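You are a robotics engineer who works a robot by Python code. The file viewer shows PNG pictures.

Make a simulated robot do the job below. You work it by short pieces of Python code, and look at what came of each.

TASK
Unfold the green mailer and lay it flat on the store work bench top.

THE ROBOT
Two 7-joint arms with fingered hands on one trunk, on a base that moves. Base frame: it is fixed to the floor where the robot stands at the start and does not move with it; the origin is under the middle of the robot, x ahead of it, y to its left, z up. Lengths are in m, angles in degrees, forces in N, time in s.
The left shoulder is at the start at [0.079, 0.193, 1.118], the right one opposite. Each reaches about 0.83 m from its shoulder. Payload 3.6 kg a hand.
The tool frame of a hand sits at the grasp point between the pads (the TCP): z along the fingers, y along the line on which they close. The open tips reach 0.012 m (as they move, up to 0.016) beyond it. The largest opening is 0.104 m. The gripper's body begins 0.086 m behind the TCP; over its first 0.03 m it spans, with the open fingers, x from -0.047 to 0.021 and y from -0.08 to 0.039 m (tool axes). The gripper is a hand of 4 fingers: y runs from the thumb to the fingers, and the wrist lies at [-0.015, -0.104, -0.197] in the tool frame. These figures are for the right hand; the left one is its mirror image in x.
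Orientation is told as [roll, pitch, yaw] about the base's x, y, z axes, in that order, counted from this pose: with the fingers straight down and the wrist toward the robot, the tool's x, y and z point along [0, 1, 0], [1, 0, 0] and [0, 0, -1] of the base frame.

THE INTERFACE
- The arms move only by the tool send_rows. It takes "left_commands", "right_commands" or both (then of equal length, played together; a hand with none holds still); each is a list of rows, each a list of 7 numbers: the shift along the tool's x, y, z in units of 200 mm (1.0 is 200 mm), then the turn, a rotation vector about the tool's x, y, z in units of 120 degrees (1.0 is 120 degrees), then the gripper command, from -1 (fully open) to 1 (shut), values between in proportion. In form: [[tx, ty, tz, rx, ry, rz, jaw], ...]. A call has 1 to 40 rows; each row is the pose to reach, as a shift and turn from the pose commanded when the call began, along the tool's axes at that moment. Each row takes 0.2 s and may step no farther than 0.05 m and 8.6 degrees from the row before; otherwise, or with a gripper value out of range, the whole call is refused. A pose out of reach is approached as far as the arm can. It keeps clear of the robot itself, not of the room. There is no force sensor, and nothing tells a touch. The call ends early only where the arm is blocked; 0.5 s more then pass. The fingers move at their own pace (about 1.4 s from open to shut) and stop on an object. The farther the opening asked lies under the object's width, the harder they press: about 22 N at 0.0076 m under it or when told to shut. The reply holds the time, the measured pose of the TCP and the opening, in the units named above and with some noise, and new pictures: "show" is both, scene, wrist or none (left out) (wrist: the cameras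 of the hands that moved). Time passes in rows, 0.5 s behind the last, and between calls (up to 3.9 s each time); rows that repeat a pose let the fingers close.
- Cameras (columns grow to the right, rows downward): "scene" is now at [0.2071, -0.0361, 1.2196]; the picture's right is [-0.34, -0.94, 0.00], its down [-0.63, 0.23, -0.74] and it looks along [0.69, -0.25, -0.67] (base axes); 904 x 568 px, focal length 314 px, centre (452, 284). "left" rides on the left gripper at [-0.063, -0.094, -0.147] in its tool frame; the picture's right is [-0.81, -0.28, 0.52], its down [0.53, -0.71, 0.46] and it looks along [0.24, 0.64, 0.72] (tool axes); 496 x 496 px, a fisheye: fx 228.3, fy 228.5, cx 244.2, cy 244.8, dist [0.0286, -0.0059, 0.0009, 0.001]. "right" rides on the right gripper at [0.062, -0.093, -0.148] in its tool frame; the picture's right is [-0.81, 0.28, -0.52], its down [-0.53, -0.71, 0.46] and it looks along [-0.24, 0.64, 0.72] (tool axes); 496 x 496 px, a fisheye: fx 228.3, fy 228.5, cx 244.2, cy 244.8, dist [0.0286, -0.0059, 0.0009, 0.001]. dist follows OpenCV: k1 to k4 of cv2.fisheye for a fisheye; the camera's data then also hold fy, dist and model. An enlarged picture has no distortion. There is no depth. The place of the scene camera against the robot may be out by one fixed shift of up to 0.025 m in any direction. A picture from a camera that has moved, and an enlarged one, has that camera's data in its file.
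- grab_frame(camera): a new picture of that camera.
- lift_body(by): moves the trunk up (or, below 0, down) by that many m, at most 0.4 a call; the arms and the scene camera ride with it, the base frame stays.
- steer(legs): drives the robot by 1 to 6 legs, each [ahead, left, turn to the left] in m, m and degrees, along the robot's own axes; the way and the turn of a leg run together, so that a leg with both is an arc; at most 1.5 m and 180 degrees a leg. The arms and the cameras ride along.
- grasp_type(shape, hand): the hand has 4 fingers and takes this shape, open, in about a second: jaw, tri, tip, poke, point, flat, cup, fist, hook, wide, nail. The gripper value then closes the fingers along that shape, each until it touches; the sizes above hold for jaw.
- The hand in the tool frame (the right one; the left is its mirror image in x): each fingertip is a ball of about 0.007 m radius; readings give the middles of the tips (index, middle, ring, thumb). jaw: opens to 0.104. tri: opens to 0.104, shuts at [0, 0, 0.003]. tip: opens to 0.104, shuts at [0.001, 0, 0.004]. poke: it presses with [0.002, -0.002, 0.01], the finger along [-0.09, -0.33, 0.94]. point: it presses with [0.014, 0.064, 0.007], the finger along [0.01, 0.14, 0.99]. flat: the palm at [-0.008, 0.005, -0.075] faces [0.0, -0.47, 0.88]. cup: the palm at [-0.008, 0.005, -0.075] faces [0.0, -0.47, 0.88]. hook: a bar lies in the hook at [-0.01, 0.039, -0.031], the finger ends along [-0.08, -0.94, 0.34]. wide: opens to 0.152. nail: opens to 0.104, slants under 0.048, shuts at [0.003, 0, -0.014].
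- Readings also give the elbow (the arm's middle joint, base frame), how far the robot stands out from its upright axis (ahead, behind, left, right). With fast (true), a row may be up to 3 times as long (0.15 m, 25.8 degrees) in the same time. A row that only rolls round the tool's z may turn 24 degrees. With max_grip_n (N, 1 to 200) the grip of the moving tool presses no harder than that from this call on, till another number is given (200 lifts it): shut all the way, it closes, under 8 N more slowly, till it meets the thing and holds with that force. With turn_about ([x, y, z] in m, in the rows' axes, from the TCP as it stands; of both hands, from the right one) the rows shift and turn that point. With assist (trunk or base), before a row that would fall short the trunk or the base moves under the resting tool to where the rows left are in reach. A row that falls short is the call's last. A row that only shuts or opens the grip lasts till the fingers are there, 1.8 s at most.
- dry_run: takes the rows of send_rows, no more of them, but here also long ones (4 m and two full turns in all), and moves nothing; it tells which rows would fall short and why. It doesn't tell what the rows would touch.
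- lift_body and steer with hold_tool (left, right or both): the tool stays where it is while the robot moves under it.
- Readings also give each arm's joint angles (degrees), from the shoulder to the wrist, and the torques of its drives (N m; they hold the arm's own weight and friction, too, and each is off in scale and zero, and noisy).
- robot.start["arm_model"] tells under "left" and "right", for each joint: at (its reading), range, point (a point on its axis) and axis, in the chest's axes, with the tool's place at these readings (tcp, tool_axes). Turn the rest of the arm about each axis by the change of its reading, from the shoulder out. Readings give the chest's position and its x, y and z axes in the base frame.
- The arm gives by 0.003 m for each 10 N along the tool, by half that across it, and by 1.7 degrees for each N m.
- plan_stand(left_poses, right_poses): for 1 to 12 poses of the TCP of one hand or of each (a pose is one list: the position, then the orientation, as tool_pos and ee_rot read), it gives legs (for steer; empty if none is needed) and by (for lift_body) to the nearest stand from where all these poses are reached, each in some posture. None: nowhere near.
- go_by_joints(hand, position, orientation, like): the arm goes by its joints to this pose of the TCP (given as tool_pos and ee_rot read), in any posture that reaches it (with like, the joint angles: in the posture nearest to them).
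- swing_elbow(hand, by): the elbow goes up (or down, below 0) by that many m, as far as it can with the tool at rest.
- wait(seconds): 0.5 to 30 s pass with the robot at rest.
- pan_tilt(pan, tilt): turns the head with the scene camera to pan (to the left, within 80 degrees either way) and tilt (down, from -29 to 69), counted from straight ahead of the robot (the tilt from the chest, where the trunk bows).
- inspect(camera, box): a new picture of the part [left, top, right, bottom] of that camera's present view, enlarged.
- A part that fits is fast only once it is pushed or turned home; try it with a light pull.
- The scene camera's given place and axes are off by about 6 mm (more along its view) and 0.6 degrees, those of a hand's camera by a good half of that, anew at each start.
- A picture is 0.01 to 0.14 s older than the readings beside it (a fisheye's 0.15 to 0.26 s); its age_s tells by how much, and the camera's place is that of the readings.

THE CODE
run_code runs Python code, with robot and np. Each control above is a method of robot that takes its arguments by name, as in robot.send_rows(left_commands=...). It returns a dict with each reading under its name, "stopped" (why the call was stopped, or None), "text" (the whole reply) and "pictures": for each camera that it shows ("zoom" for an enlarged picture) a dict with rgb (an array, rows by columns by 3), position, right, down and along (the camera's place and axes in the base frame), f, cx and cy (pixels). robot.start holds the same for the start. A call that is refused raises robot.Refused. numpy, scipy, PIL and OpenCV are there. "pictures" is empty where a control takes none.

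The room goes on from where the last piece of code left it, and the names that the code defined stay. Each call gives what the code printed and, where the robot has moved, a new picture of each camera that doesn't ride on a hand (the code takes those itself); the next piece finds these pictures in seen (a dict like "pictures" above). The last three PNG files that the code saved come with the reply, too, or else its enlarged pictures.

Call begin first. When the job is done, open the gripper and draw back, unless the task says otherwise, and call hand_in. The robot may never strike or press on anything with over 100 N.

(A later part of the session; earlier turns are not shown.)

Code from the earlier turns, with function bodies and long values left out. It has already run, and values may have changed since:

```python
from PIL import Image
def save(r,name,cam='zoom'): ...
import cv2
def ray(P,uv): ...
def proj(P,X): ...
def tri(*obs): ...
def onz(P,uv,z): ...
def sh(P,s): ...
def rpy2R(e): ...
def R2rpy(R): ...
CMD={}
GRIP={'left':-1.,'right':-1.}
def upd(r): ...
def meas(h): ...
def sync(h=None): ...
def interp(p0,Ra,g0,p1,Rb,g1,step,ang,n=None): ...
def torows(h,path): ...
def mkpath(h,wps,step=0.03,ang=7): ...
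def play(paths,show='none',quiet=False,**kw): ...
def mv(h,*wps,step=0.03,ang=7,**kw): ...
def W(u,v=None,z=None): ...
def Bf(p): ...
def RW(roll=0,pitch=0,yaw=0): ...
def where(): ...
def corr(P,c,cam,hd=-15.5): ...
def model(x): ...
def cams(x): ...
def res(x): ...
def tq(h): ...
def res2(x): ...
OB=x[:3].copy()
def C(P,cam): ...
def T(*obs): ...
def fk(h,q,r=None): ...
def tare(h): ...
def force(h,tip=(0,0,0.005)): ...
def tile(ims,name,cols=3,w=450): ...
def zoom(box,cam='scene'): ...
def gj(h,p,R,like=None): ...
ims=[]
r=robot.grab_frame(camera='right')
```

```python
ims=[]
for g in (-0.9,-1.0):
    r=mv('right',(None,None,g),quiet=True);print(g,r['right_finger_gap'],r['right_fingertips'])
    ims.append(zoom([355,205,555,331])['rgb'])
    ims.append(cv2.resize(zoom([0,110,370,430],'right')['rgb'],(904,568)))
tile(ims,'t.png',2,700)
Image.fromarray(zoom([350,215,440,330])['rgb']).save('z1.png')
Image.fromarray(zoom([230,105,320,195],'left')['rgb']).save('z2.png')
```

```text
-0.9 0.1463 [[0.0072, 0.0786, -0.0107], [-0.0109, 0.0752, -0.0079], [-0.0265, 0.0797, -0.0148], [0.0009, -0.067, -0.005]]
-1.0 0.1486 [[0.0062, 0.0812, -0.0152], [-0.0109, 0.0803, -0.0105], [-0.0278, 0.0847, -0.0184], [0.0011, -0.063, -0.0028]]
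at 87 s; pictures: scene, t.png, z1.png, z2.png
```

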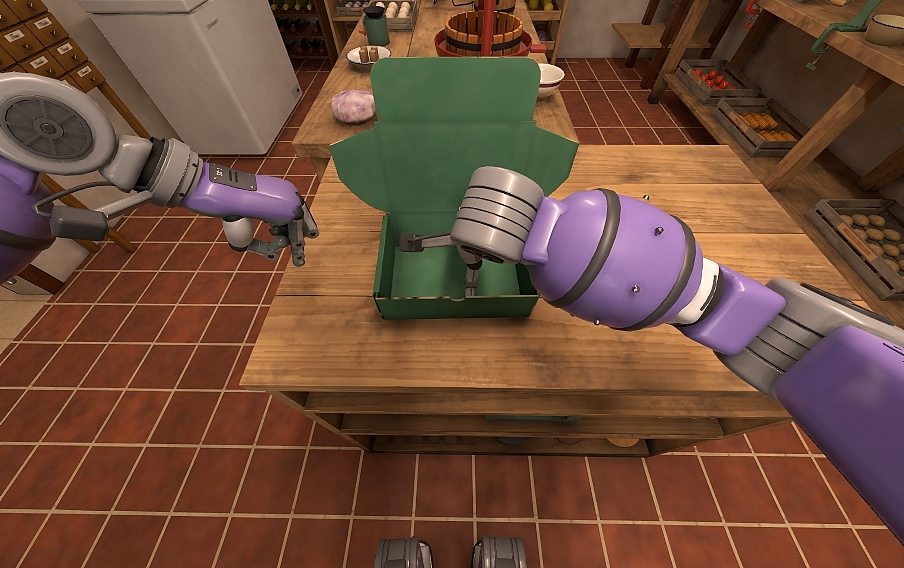

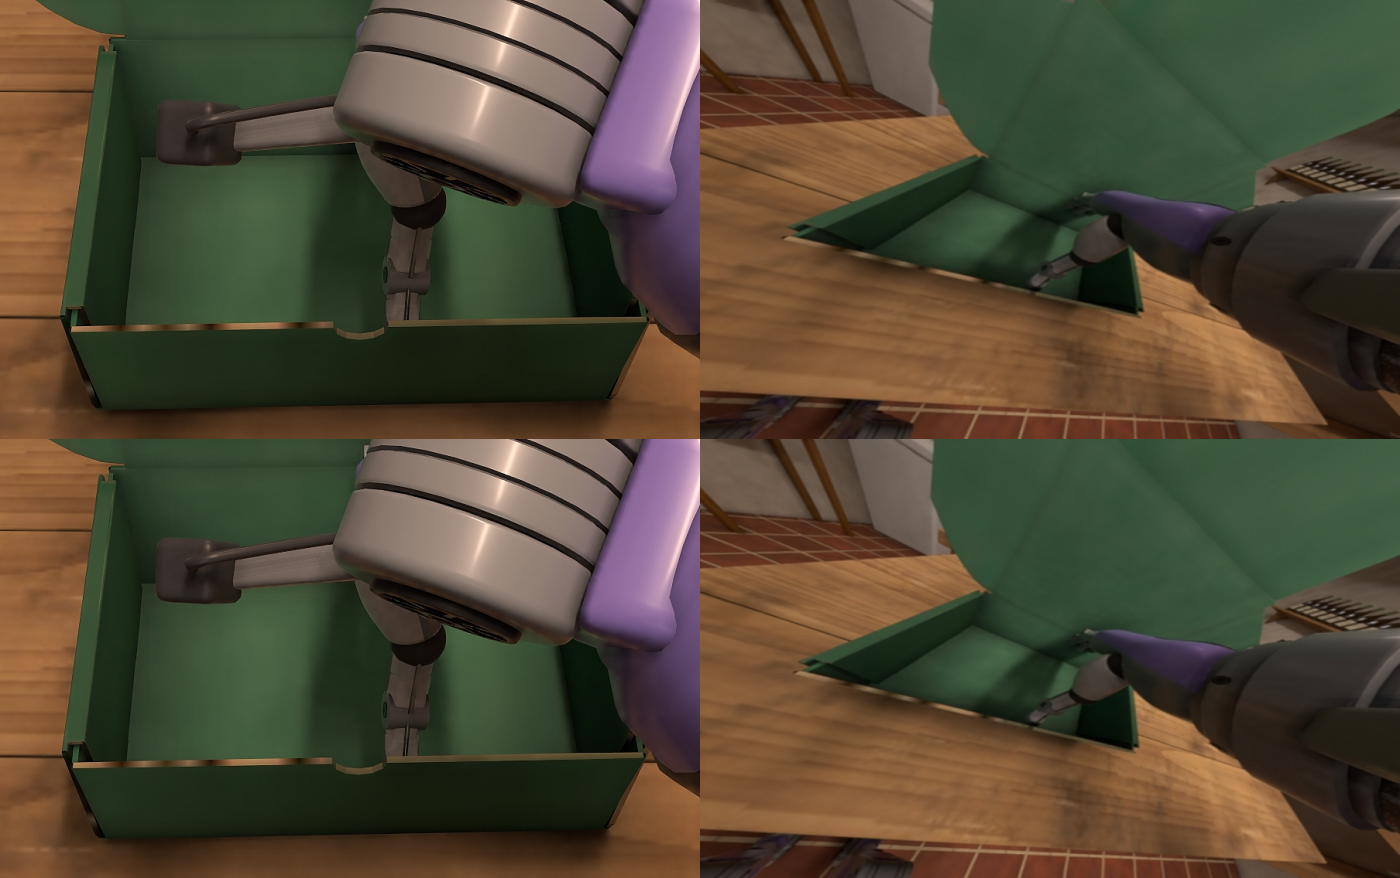

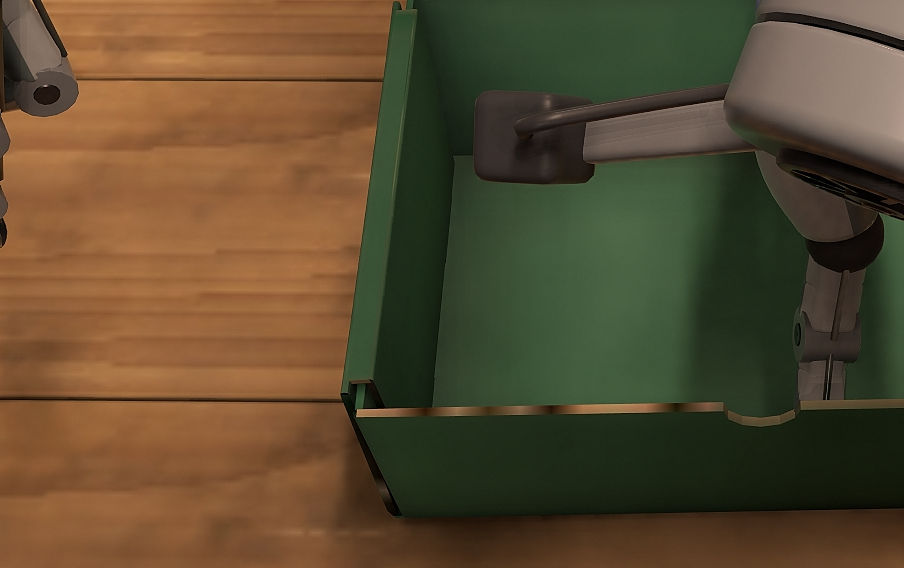

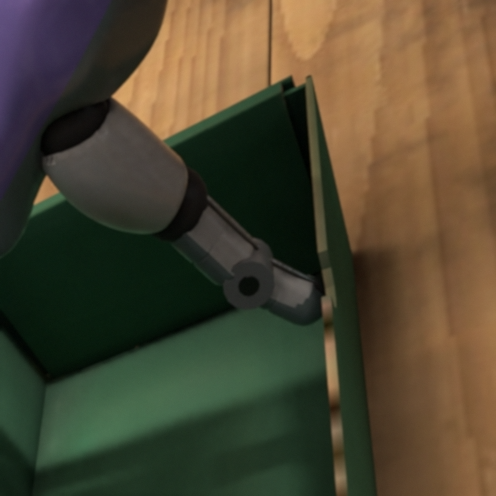

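```python
Image.fromarray(zoom([60,150,160,290],'right')['rgb']).save('z3.png')
r=mv('right',(None,None,-0.3),quiet=True)
r=mv('right',(W(0.0765,-0.035,0.12),),(W(0.03,-0.2,0.15),RW(0,0,50)))
SE=zoom([350,195,560,327]);Image.fromarray(SE['rgb']).save('z1.png')
Image.fromarray(zoom([225,105,315,195],'left')['rgb']).save('z2.png')
```

```text
right err [-2.5 -0.3 -1.3] mm 0.3 deg gap 0.0953 q [76.1, 70.5, -47.2, 123.0, 82.9, -62.9, -2.4]
at 90 s; pictures: scene, z3.png, z1.png, z2.png
```

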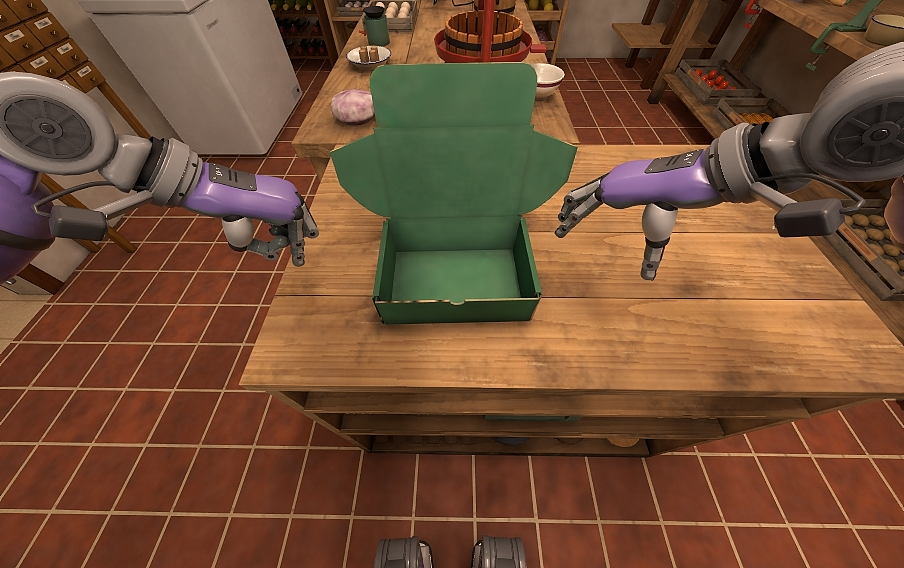

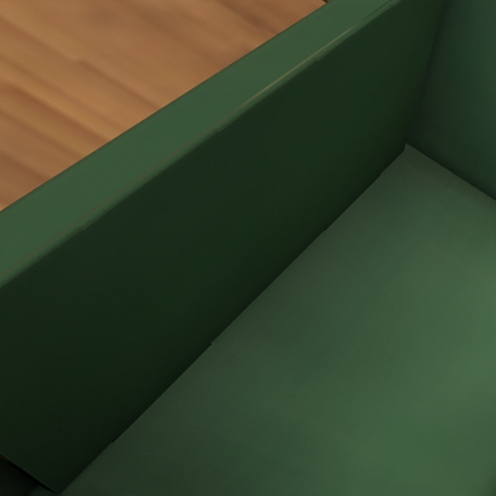

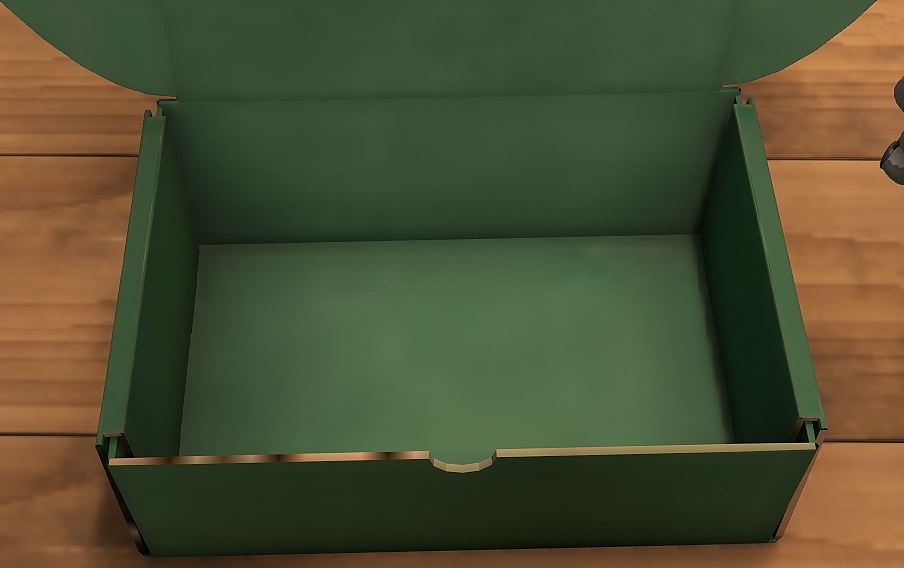

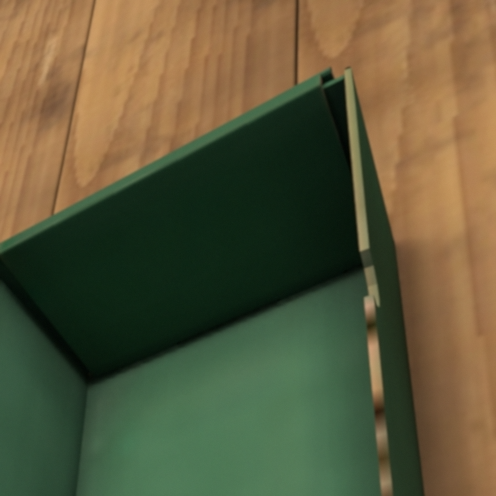

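```python
def sz(P,uv,z): return Bf(onz(C(P,'scene'),uv,OB[2]+z))
for n,uv,z in (('FLb',(148,555),.001),('FRb',(777,542),.001),('fBL',(199,245),.002),('fBR',(700,234),.002),('FLtop',(110,461),.078),('FRtop',(814,447),.078),('BLt',(146,110),.079),('BRt',(752,98),.079),('lidL',(176,100),.079)): print(n,sz(SE,uv,z))
r=upd(robot.grasp_type(shape='jaw',hand='left'));GRIP['left']=-1
r=upd(robot.grasp_type(shape='jaw',hand='right'));GRIP['right']=-1
r=play({'left':mkpath('left',[(None,None,1)]),'right':mkpath('right',[(None,None,0.3)])})
r=mv('left',(W(0.085,0.0,0.14),RW(0,0,-75)),(W(0.085,0.0,0.025),))
print(r['left_fingertips'],r['right_fingertips'])
r=mv('right',(W(-0.04,-0.12,0.13),RW(0,0,10)),(W(-0.005,-0.035,0.11),RW(0,0,2)))
```

```text
FLb [-0.0023  0.1016  0.001 ]
FRb [ 0.0056 -0.1348  0.001 ]
fBL [0.1501 0.0999 0.002 ]
fBR [ 0.1583 -0.1207  0.002 ]
FLtop [-0.0086  0.0991  0.078 ]
FRtop [-0.001  -0.1307  0.078 ]
BLt [0.1533 0.1095 0.079 ]
BRt [ 0.1618 -0.1299  0.079 ]
lidL [0.1591 0.0984 0.079 ]
left err [-1.2  2.3 -1.6] mm 0.2 deg gap 0.0001 q [72.4, 63.1, -43.0, 113.2, 91.5, -69.4, -26.9]
right err [-2.4 -0.  -1.5] mm 0.2 deg gap 0.0369 q [76.2, 70.3, -47.2, 123.0, 82.8, -63.1, -2.1]
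left err [-3.7  1.1 -3.1] mm 0.6 deg gap 0.0001 q [76.8, 27.0, -59.4, 91.0, 71.3, -65.5, -26.8]
[[-0.0067, 0.003, 0.0043], [0.0111, 0.0017, 0.003], [0.0274, 0.0039, 0.0003], [0.0008, -0.0012, 0.0011]] [[0.0064, 0.0242, 0.0046], [-0.0112, 0.0244, 0.0032], [-0.0282, 0.0264, 0.0001], [0.0, -0.0265, 0.0024]]
right err [-43.8 -94.6  24.8] mm 17.9 deg gap 0.0369 q [75.7, 60.3, -53.8, 143.7, 47.7, -83.5, 54.8]
STOP None t: 100.6
left_tool_pos: [0.6037, -0.2224, 0.8426]
left_ee_rot: [-0.4, 0.2, -91.8]
left_finger_gap: 0.0001
left_shape: jaw
left_fingertips: [[-0.0067, 0.003, 0.0043], [0.0111, 0.0017, 0.003], [0.0274, 0.0039, 0.0003], [0.0008, -0.0012, 0.0011]]
left_joint angles: [77.0, 27.0, -59.4, 91.1, 71.3, -65.6, -26.7]
left_joint torques: [14.44, -0.17, 5.08, 4.85, 0.44, 0.58, 0.02]
left_elbow: [0.4915, 0.1386, 1.0141]
right_tool_pos: [0.4675, -0.3257, 0.9552]
right_ee_rot: [0.2, 0.2, 3.2]
right_finger_gap: 0.0369
right_shape: jaw
right_fingertips: [[0.0064, 0.0242, 0.0046], [-0.0112, 0.0244, 0.0032], [-0
at 101 s; pictures: scene
```

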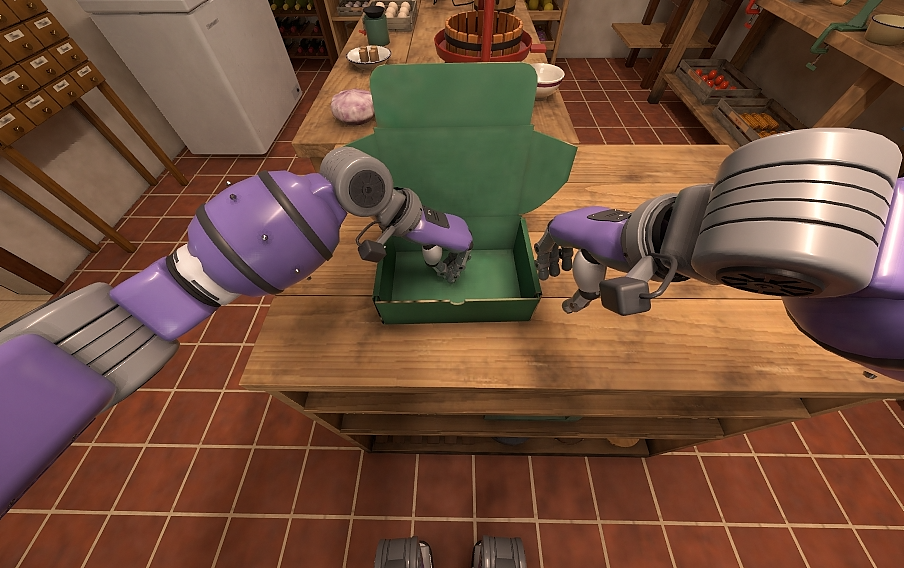

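```python
r=mv('left',(W(0.085,0.0,0.14),))
r=upd(robot.steer(legs=[[-0.08,0,0]]));sync();where()
r=mv('left',(W(0.085,0.0,0.14),RW(0,0,-75)),(W(0.088,0.0,0.025),))
r=mv('right',(W(-0.02,-0.12,0.13),RW(0,0,10)),(W(-0.005,-0.035,0.11),RW(0,0,2)))
r=upd(robot.pan_tilt(pan=0,tilt=48))
```

```text
left err [-1.7  0.5 -1.2] mm 0.5 deg gap 0.0001 q [88.0, 27.7, -55.6, 97.3, 77.7, -76.4, -17.9]
left [ 0.0048 -0.0024  0.1383] [ -0.5   0.2 -75.1] elbow [-0.1809  0.313   0.2447]
right [-0.0981 -0.1403  0.1338] [ 0.2  0.3 20. ] elbow [-0.2801 -0.4607  0.2655]
left err [ 0.1  0.8 -1.8] mm 0.2 deg gap 0.0001 q [84.3, 16.0, -56.2, 63.5, 76.7, -66.9, -43.9]
right err [1.1 1.  0.4] mm 0.4 deg gap 0.0369 q [82.7, 27.7, -63.3, 117.7, 30.1, -99.7, 67.8]
at 108 s; pictures: scene
```

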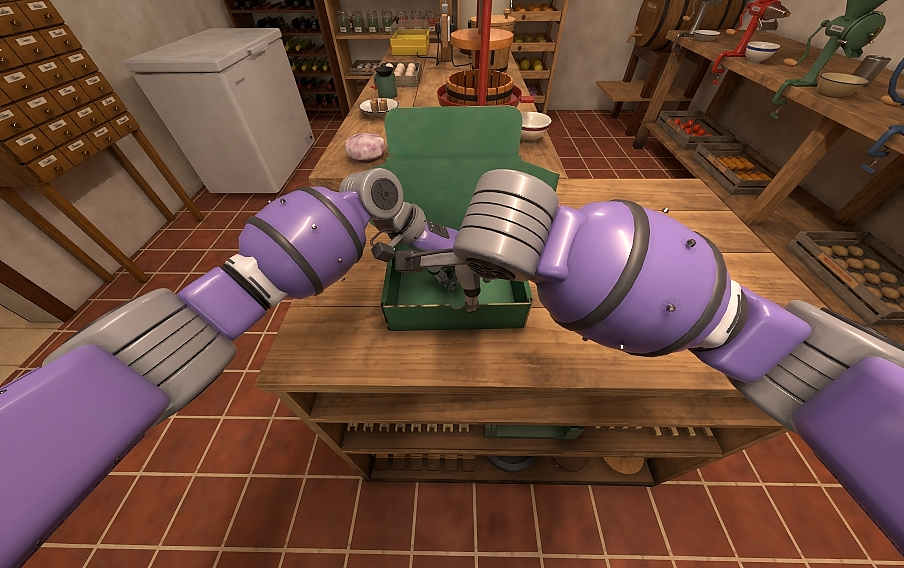

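```python
r=mv('left',(W(0.09,-0.012,0.018),),quiet=True);tare('left')
for z in np.arange(0.013,-0.008,-0.002):
    r=mv('left',(W(0.09,-0.012,z),),quiet=True);F=force('left');print(round(z,3),Bf(meas('left')[0]),F)
    if F[2]<-24: break
r=mv('right',(W(-0.008,-0.005,0.10),),(W(-0.008,-0.005,0.063),),step=0.02)
r=mv('right',(W(-0.013,-0.005,0.063),),quiet=True);tare('right')
ims=[]
for u in np.arange(-0.018,-0.040,-0.003):
    r=mv('right',(W(u,-0.005,0.063),),quiet=True);F=force('right',(-0.01,0.02,0.004));print(round(u,3),Bf(meas('right')[0]),F,force('left'),[t[1] for t in r['right_fingertips']])
    if F[0]<-12: break
Image.fromarray(zoom([370,240,545,350])['rgb']).save('z1.png')
r=robot.grab_frame(camera='right');save(r,'r.png','right');
r=robot.grab_frame(camera='left');save(r,'l.png','left');
```

```text
0.013 [ 0.0899 -0.0111  0.014 ] [ 0.7 -0.5 -3.6]
0.011 [ 0.0903 -0.0122  0.0137] [ 1.2 -0.8 -7.6]
0.009 [ 0.0904 -0.0124  0.0135] [ 1.5 -0.9 -9.4]
0.007 [ 0.0904 -0.0125  0.0135] [  2.7  -1.2 -13.7]
0.005 [ 0.0902 -0.014   0.0134] [  0.8  -1.2 -16. ]
0.003 [ 0.0903 -0.0142  0.0133] [  1.9  -1.9 -20.4]
0.001 [ 0.091  -0.0153  0.0134] [  2.1  -1.1 -23.7]
-0.001 [ 0.091  -0.0155  0.0133] [  3.1  -1.6 -27.2]
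right err [ 1.5 -0.4  1.1] mm 0.2 deg gap 0.0369 q [79.8, 23.6, -68.7, 112.5, 24.0, -95.4, 70.4]
-0.018 [-0.0186 -0.0059  0.0623] [ 1.5  0.3 -1.9] [  3.4  -1.3 -25.9] [0.0242, 0.0244, 0.0264, -0.0265]
-0.021 [-0.0212 -0.0059  0.0633] [ 0.6 -0.1 -1.2] [  3.6  -1.3 -26. ] [0.0242, 0.0244, 0.0264, -0.0265]
-0.024 [-0.0237 -0.0044  0.0635] [-1.7  0.  -2.2] [  4.3  -1.4 -26.5] [0.0267, 0.0265, 0.0271, -0.0265]
-0.027 [-0.0255 -0.0055  0.0641] [-6.1 -1.1 -0.9] [  5.4  -1.3 -27.1] [0.0278, 0.0277, 0.0283, -0.0265]
-0.03 [-0.0257 -0.006   0.064 ] [-11.4  -0.6  -0.9] [  6.4  -1.5 -27.8] [0.0281, 0.0283, 0.0279, -0.0265]
-0.033 [-0.0254 -0.0066  0.0649] [-14.1   0.1  -0.6] [  8.3  -1.1 -28.3] [0.0271, 0.0277, 0.0274, -0.0265]
at 119 s; pictures: scene, z1.png, r.png, l.png
```

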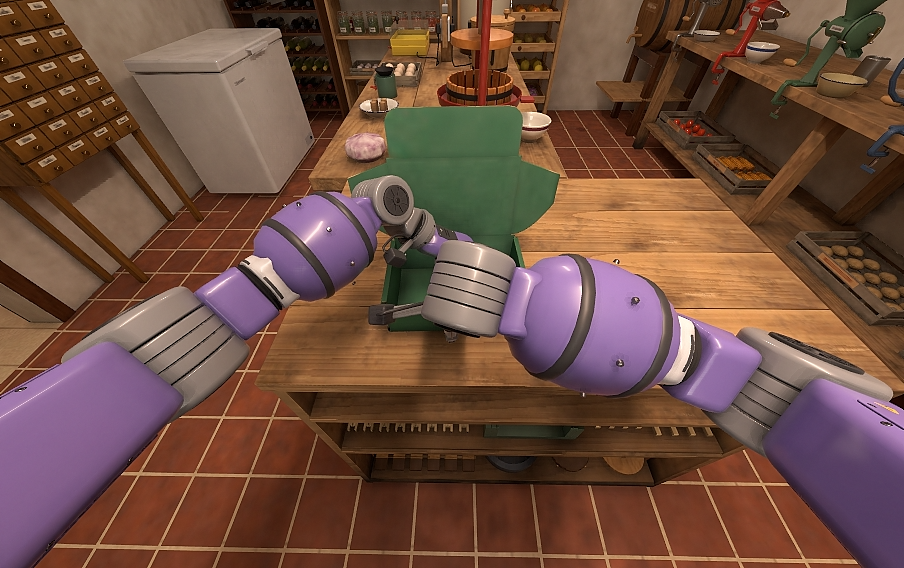

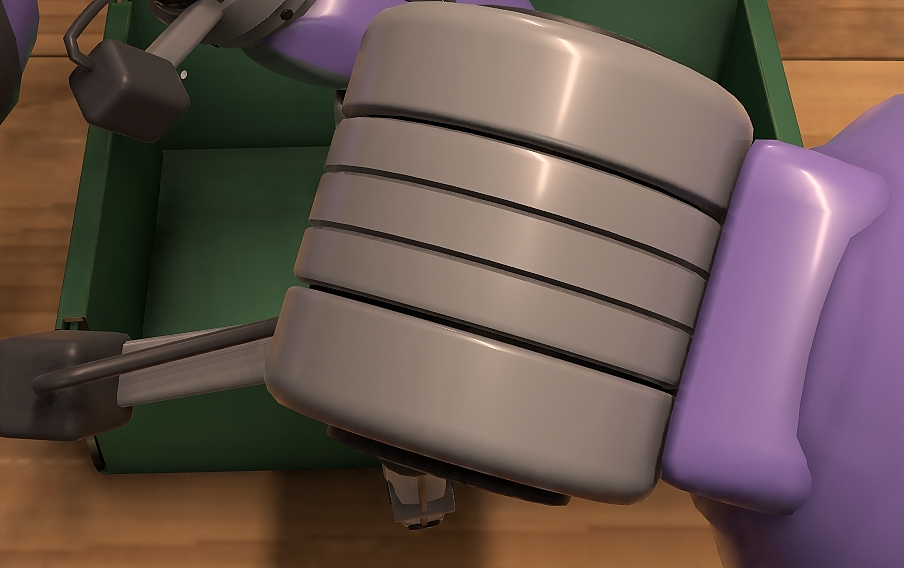

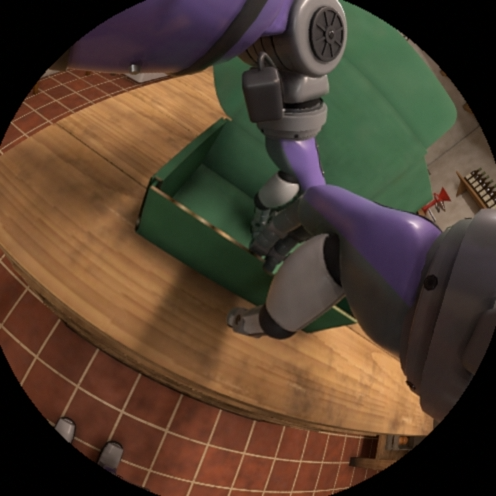

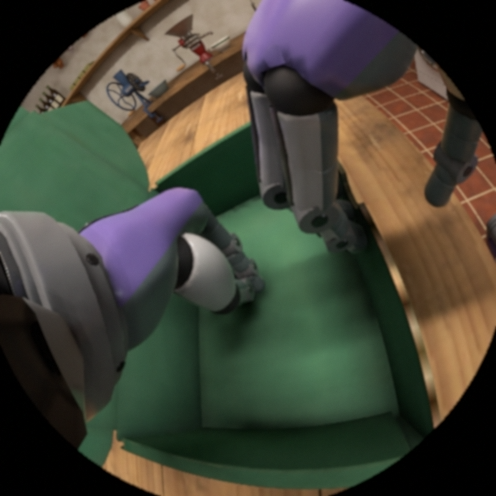

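```python
Image.fromarray(zoom([370,390,460,480],'left')['rgb']).save('z1.png')
Image.fromarray(zoom([220,370,370,496],'left')['rgb']).save('z2.png')
Image.fromarray(zoom([125,155,205,235],'right')['rgb']).save('z3.png')
```

```text
at 119 s; pictures: z1.png, z2.png, z3.png
```

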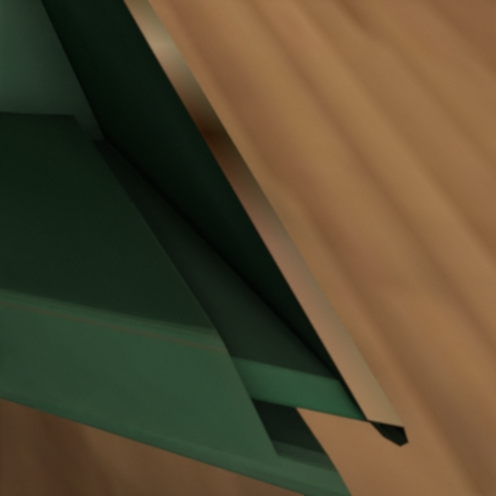

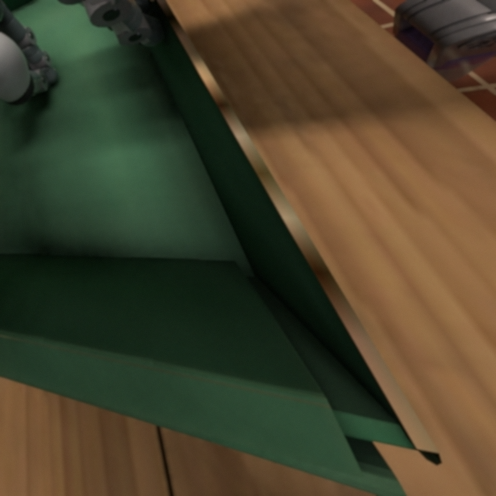

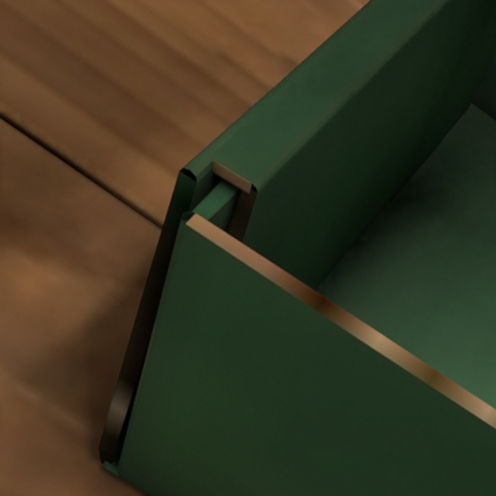

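```python
def shots(): return [zoom([370,390,460,480],'left')['rgb'],zoom([230,395,330,495],'left')['rgb'],zoom([135,160,185,210],'right')['rgb']]
def bright(a,g=0.6): return (255*(a/255.)**g).astype(np.uint8)
ims=shots()
r=mv('right',(W(-0.036,-0.005,0.063),),quiet=True);F=force('right',(-0.01,0.02,0.004));print(Bf(meas('right')[0]),F,force('left'),[t[1] for t in r['right_fingertips']])
ims+=shots()
r=mv('right',(W(-0.018,-0.005,0.063),),quiet=True,step=0.006);F=force('right',(-0.01,0.02,0.004));print(Bf(meas('right')[0]),F,force('left'),[t[1] for t in r['right_fingertips']])
ims+=shots()
tile([bright(i) for i in ims],'t.png',3,496)
```

```text
[-0.0268 -0.0063  0.0641] [-18.2  -0.5   1.5] [ 10.2  -0.2 -28. ] [0.0253, 0.0267, 0.026, -0.0265]
[-0.0181 -0.0068  0.0614] [-0.4 -0.6 -0.9] [  6.8  -0.  -26.4] [0.0175, 0.0171, 0.0234, -0.0265]
at 120 s; pictures: scene, t.png
```

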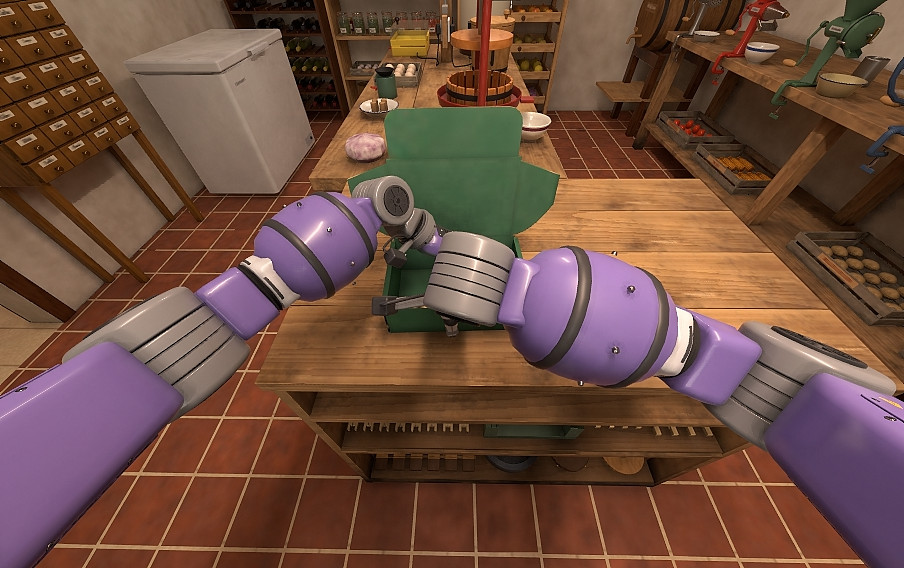

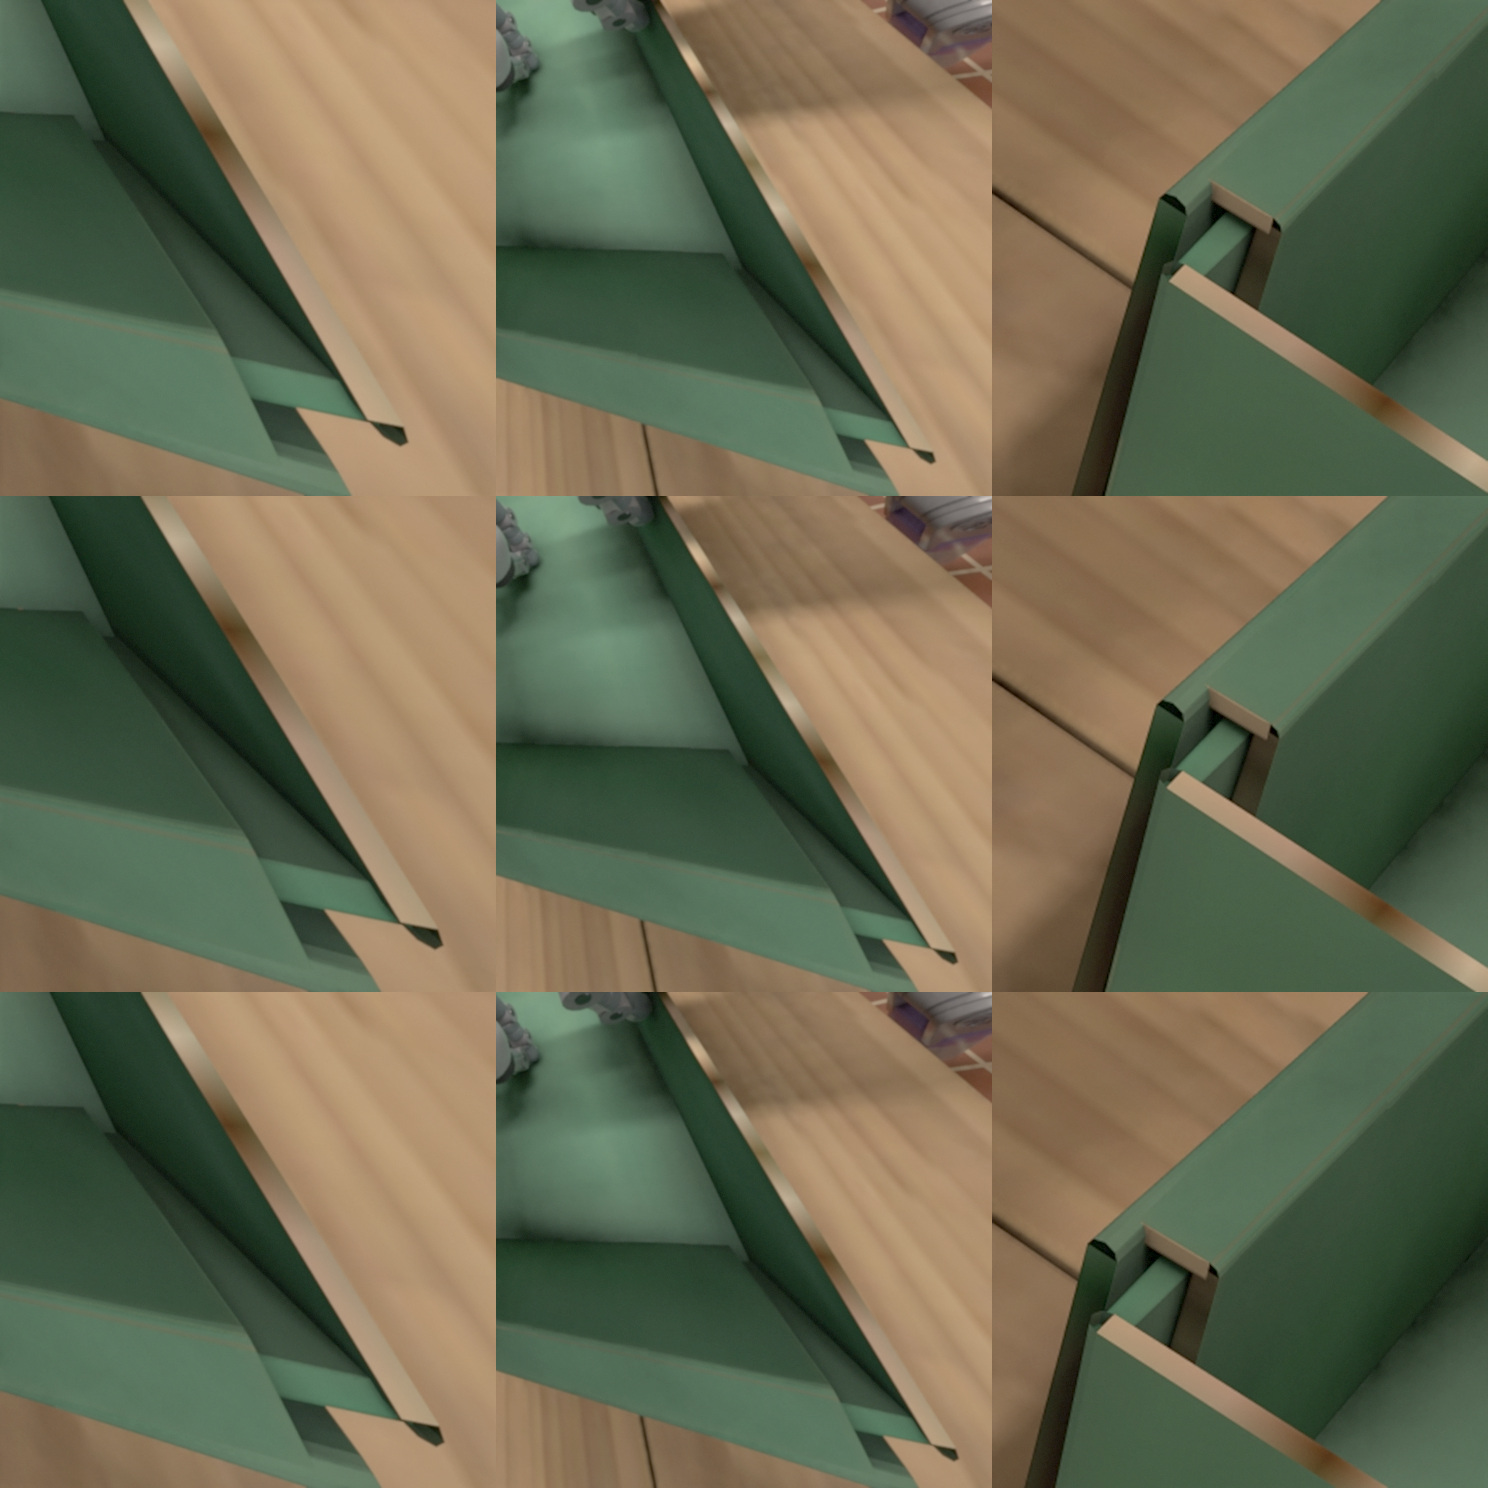

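```python
r=mv('right',(W(-0.012,-0.005,0.105),),(W(-0.01,-0.12,0.12),RW(0,0,35)),(W(0.062,-0.128,0.11),RW(0,0,90)))
r=mv('right',(W(0.062,-0.128,0.075),),step=0.015)
r=mv('right',(W(0.062,-0.133,0.075),),quiet=True);tare('right')
def sh2(): return [cv2.resize(zoom([485,270,555,340])['rgb'][:,168:736],(496,496)),zoom([130,220,210,300],'right')['rgb']]
ims=sh2()
for v in np.arange(-0.137,-0.160,-0.003):
    r=mv('right',(W(0.062,v,0.075),),quiet=True);F=force('right',(-0.01,0.02,0.004));print(round(v,3),Bf(meas('right')[0]),F,force('left'),[t[1] for t in r['right_fingertips']])
    if F[1]<-12: break
ims+=sh2()
tile([bright(i,.75) for i in ims],'t.png',2,496)
r=robot.grab_frame(camera='right');save(r,'r.png','right');
r=robot.grab_frame(camera='left');save(r,'l.png','left');
```

```text
right err [ 1.3 -0.4  1.1] mm 0.2 deg gap 0.0373 q [91.7, 35.9, -57.5, 73.8, 97.4, -80.1, -58.7]
right err [ 0.3 -0.3  1. ] mm 0.2 deg gap 0.0373 q [88.4, 35.1, -57.7, 71.8, 96.0, -77.6, -61.7]
-0.137 [ 0.0631 -0.1372  0.0765] [ 0.2  0.4 -0.7] [  5.9   0.2 -26.4] [0.0247, 0.0259, 0.0249, -0.0265]
-0.14 [ 0.0626 -0.141   0.0753] [ 0.1  0.6 -0.9] [  5.7   0.4 -25.9] [0.0247, 0.0259, 0.0249, -0.0265]
-0.143 [ 0.0617 -0.1434  0.0755] [ 0.1 -0.5 -0.2] [  6.    0.7 -25.9] [0.0247, 0.0259, 0.0259, -0.0265]
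-0.146 [ 0.0632 -0.1438  0.0761] [ 0.4 -2.4 -0.4] [  5.8   0.7 -26.1] [0.0257, 0.0268, 0.0272, -0.0265]
-0.149 [ 0.0623 -0.1467  0.0785] [ 0.2 -4.4 -1.8] [  5.4   1.4 -26. ] [0.0265, 0.0268, 0.028, -0.0265]
-0.152 [ 0.0627 -0.1462  0.0777] [ 0.3 -9.6 -0.9] [  5.5   2.2 -25.8] [0.027, 0.0288, 0.0274, -0.0265]
-0.155 [ 0.0629 -0.149   0.0761] [ -2.  -11.7   0.3] [  4.3   5.6 -26.2] [0.0263, 0.0268, 0.027, -0.0265]
-0.158 [ 0.0614 -0.1515  0.0774] [ -1.4 -13.3  -0. ] [  3.6   7.5 -26.2] [0.0263, 0.0261, 0.0259, -0.0265]
at 131 s; pictures: scene, t.png, r.png, l.png
```

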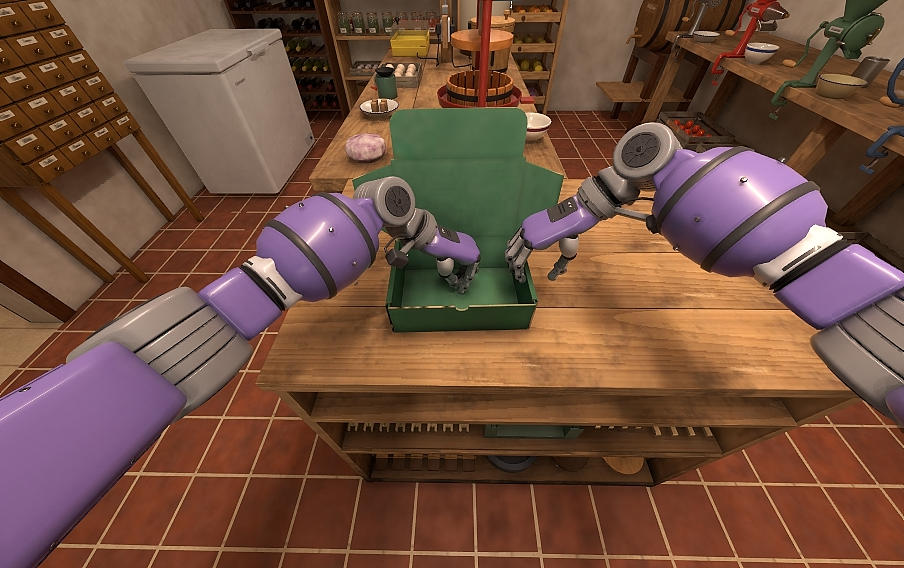

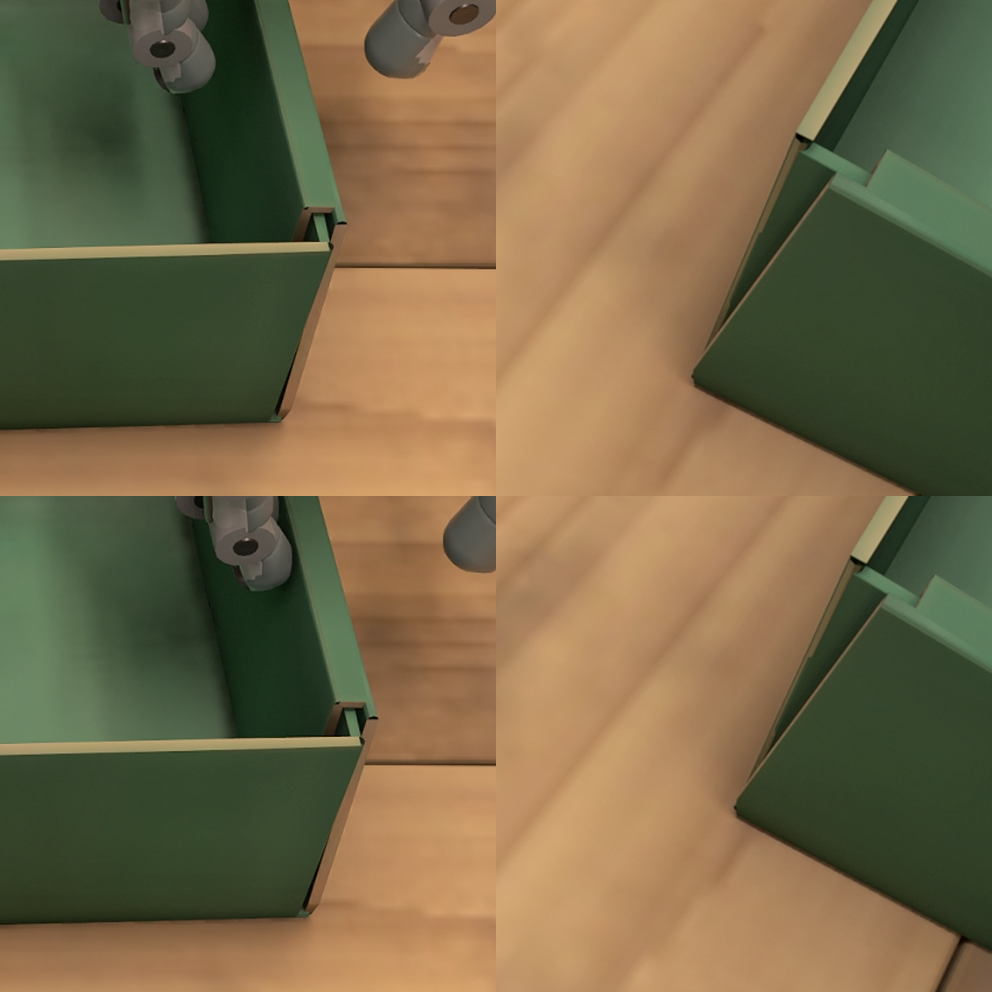

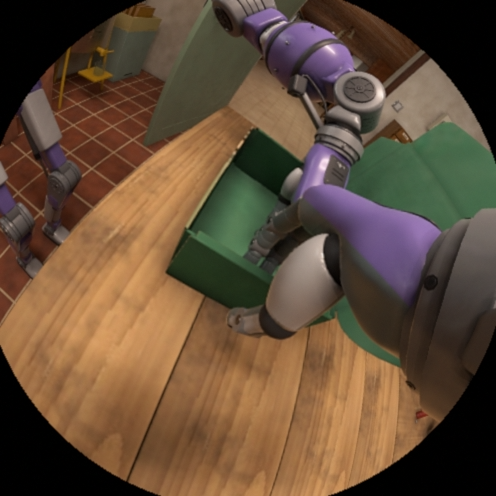

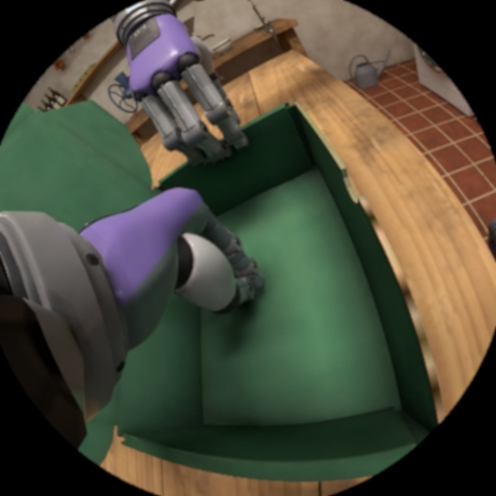

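```python
ims=[]
for z in np.arange(0.077,0.090,0.002):
    r=mv('right',(W(0.062,-0.159,z),),quiet=True);F=force('right',(-0.01,0.02,0.004));print(round(z,3),Bf(meas('right')[0]),F,force('left'),[t[1:] for t in r['right_fingertips'][:3]])
    ims.append(bright(cv2.resize(zoom([490,265,550,325])['rgb'][:,168:736],(496,496)),.75))
    if F[1]>-3: break
tile(ims,'t.png',4,400)
```

```text
0.077 [ 0.0619 -0.1524  0.0773] [ -1.8 -14.3   2.2] [  3.4   8.5 -25.8] [[0.0263, 0.0043], [0.0261, 0.0038], [0.0257, -0.0004]]
0.079 [ 0.0626 -0.1536  0.0788] [ -1.4 -12.8   3.6] [  3.8   8.2 -26.3] [[0.0254, 0.0036], [0.0261, 0.0038], [0.0257, -0.0004]]
0.081 [ 0.0625 -0.1535  0.0781] [ -1.5 -13.5   6.5] [  3.6   9.3 -26.6] [[0.0254, 0.0036], [0.0261, 0.0038], [0.0257, -0.0004]]
0.083 [ 0.0611 -0.1546  0.0844] [ -0.1 -12.2   1.5] [  2.8   8.6 -26.5] [[0.0254, 0.0036], [0.0248, 0.0042], [0.0223, -0.001]]
0.085 [ 0.0626 -0.1564  0.0881] [-0.2 -8.4 -1.8] [  2.7   8.2 -26.4] [[0.0213, 0.0025], [0.0248, 0.0042], [0.0229, 0.0]]
0.087 [ 0.0634 -0.1574  0.0892] [ 1.1 -6.4 -0.9] [  2.3   8.1 -26.1] [[0.0227, 0.0043], [0.0261, 0.0033], [0.0257, 0.0001]]
0.089 [ 0.0634 -0.1578  0.0896] [ 1.1 -5.2  0.5] [  2.8   7.9 -26.7] [[0.0238, 0.0033], [0.0261, 0.0033], [0.0257, 0.0001]]
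at 135 s; pictures: scene, t.png
```

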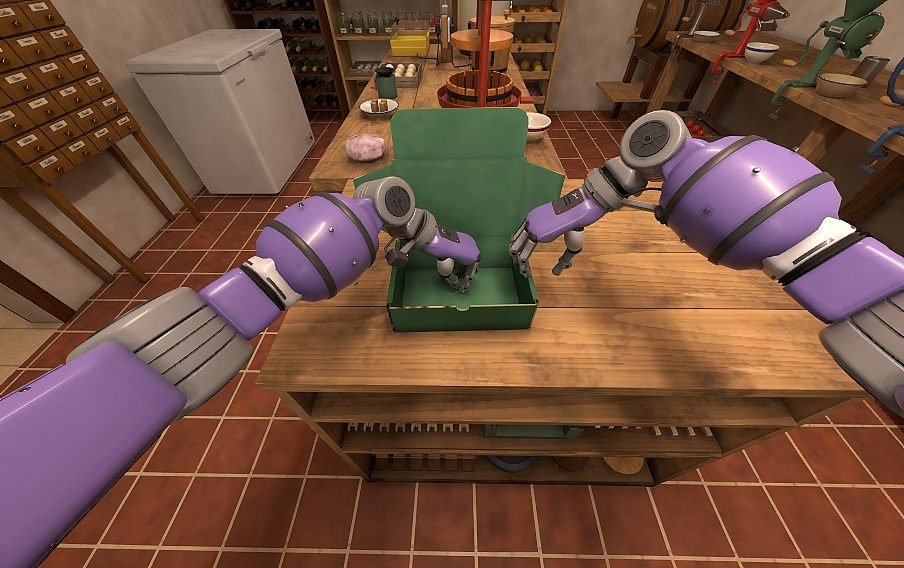

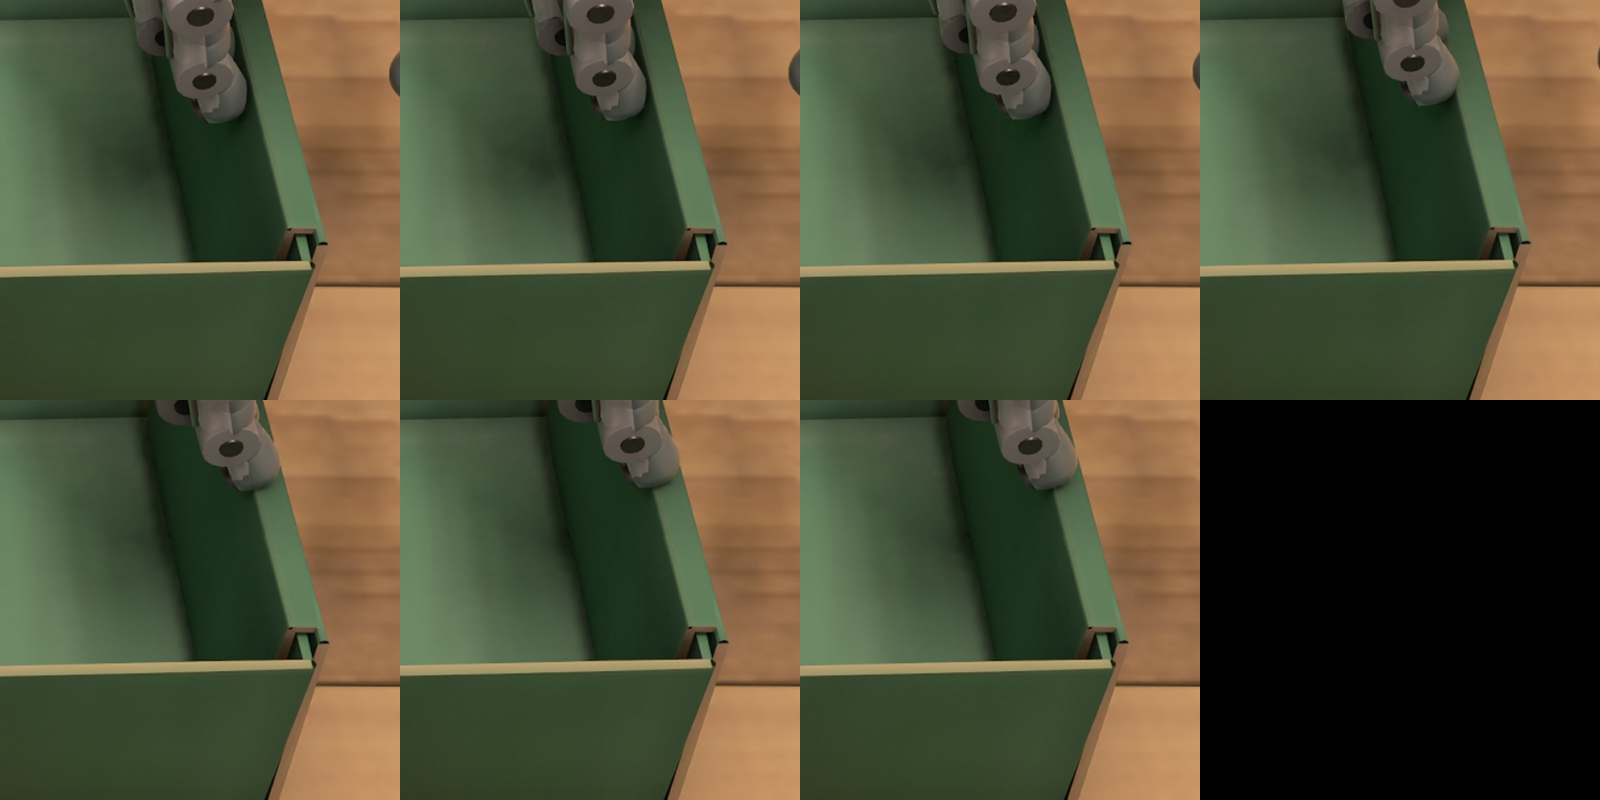

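```python
r=mv('right',(W(0.062,-0.15,0.092),),(W(0.062,-0.15,0.13),),step=0.01)
r=mv('left',(W(0.088,-0.018,0.02),),step=0.007)
r=mv('left',(W(0.088,0.025,0.02),))
SF=zoom([370,235,560,355]);Image.fromarray(SF['rgb']).save('z1.png')
```

```text
right err [0.1 0.5 0. ] mm 0.3 deg gap 0.0366 q [93.6, 38.8, -56.7, 74.9, 99.3, -82.8, -59.1]
left err [-0.3  1.4  0.2] mm 0.2 deg gap 0.0001 q [85.2, 14.1, -58.4, 62.5, 76.7, -65.2, -42.4]
left err [-1.3  1.9 -0.7] mm 0.1 deg gap 0.0001 q [83.9, 19.4, -56.2, 65.1, 78.8, -66.9, -45.8]
at 139 s; pictures: scene, z1.png
```

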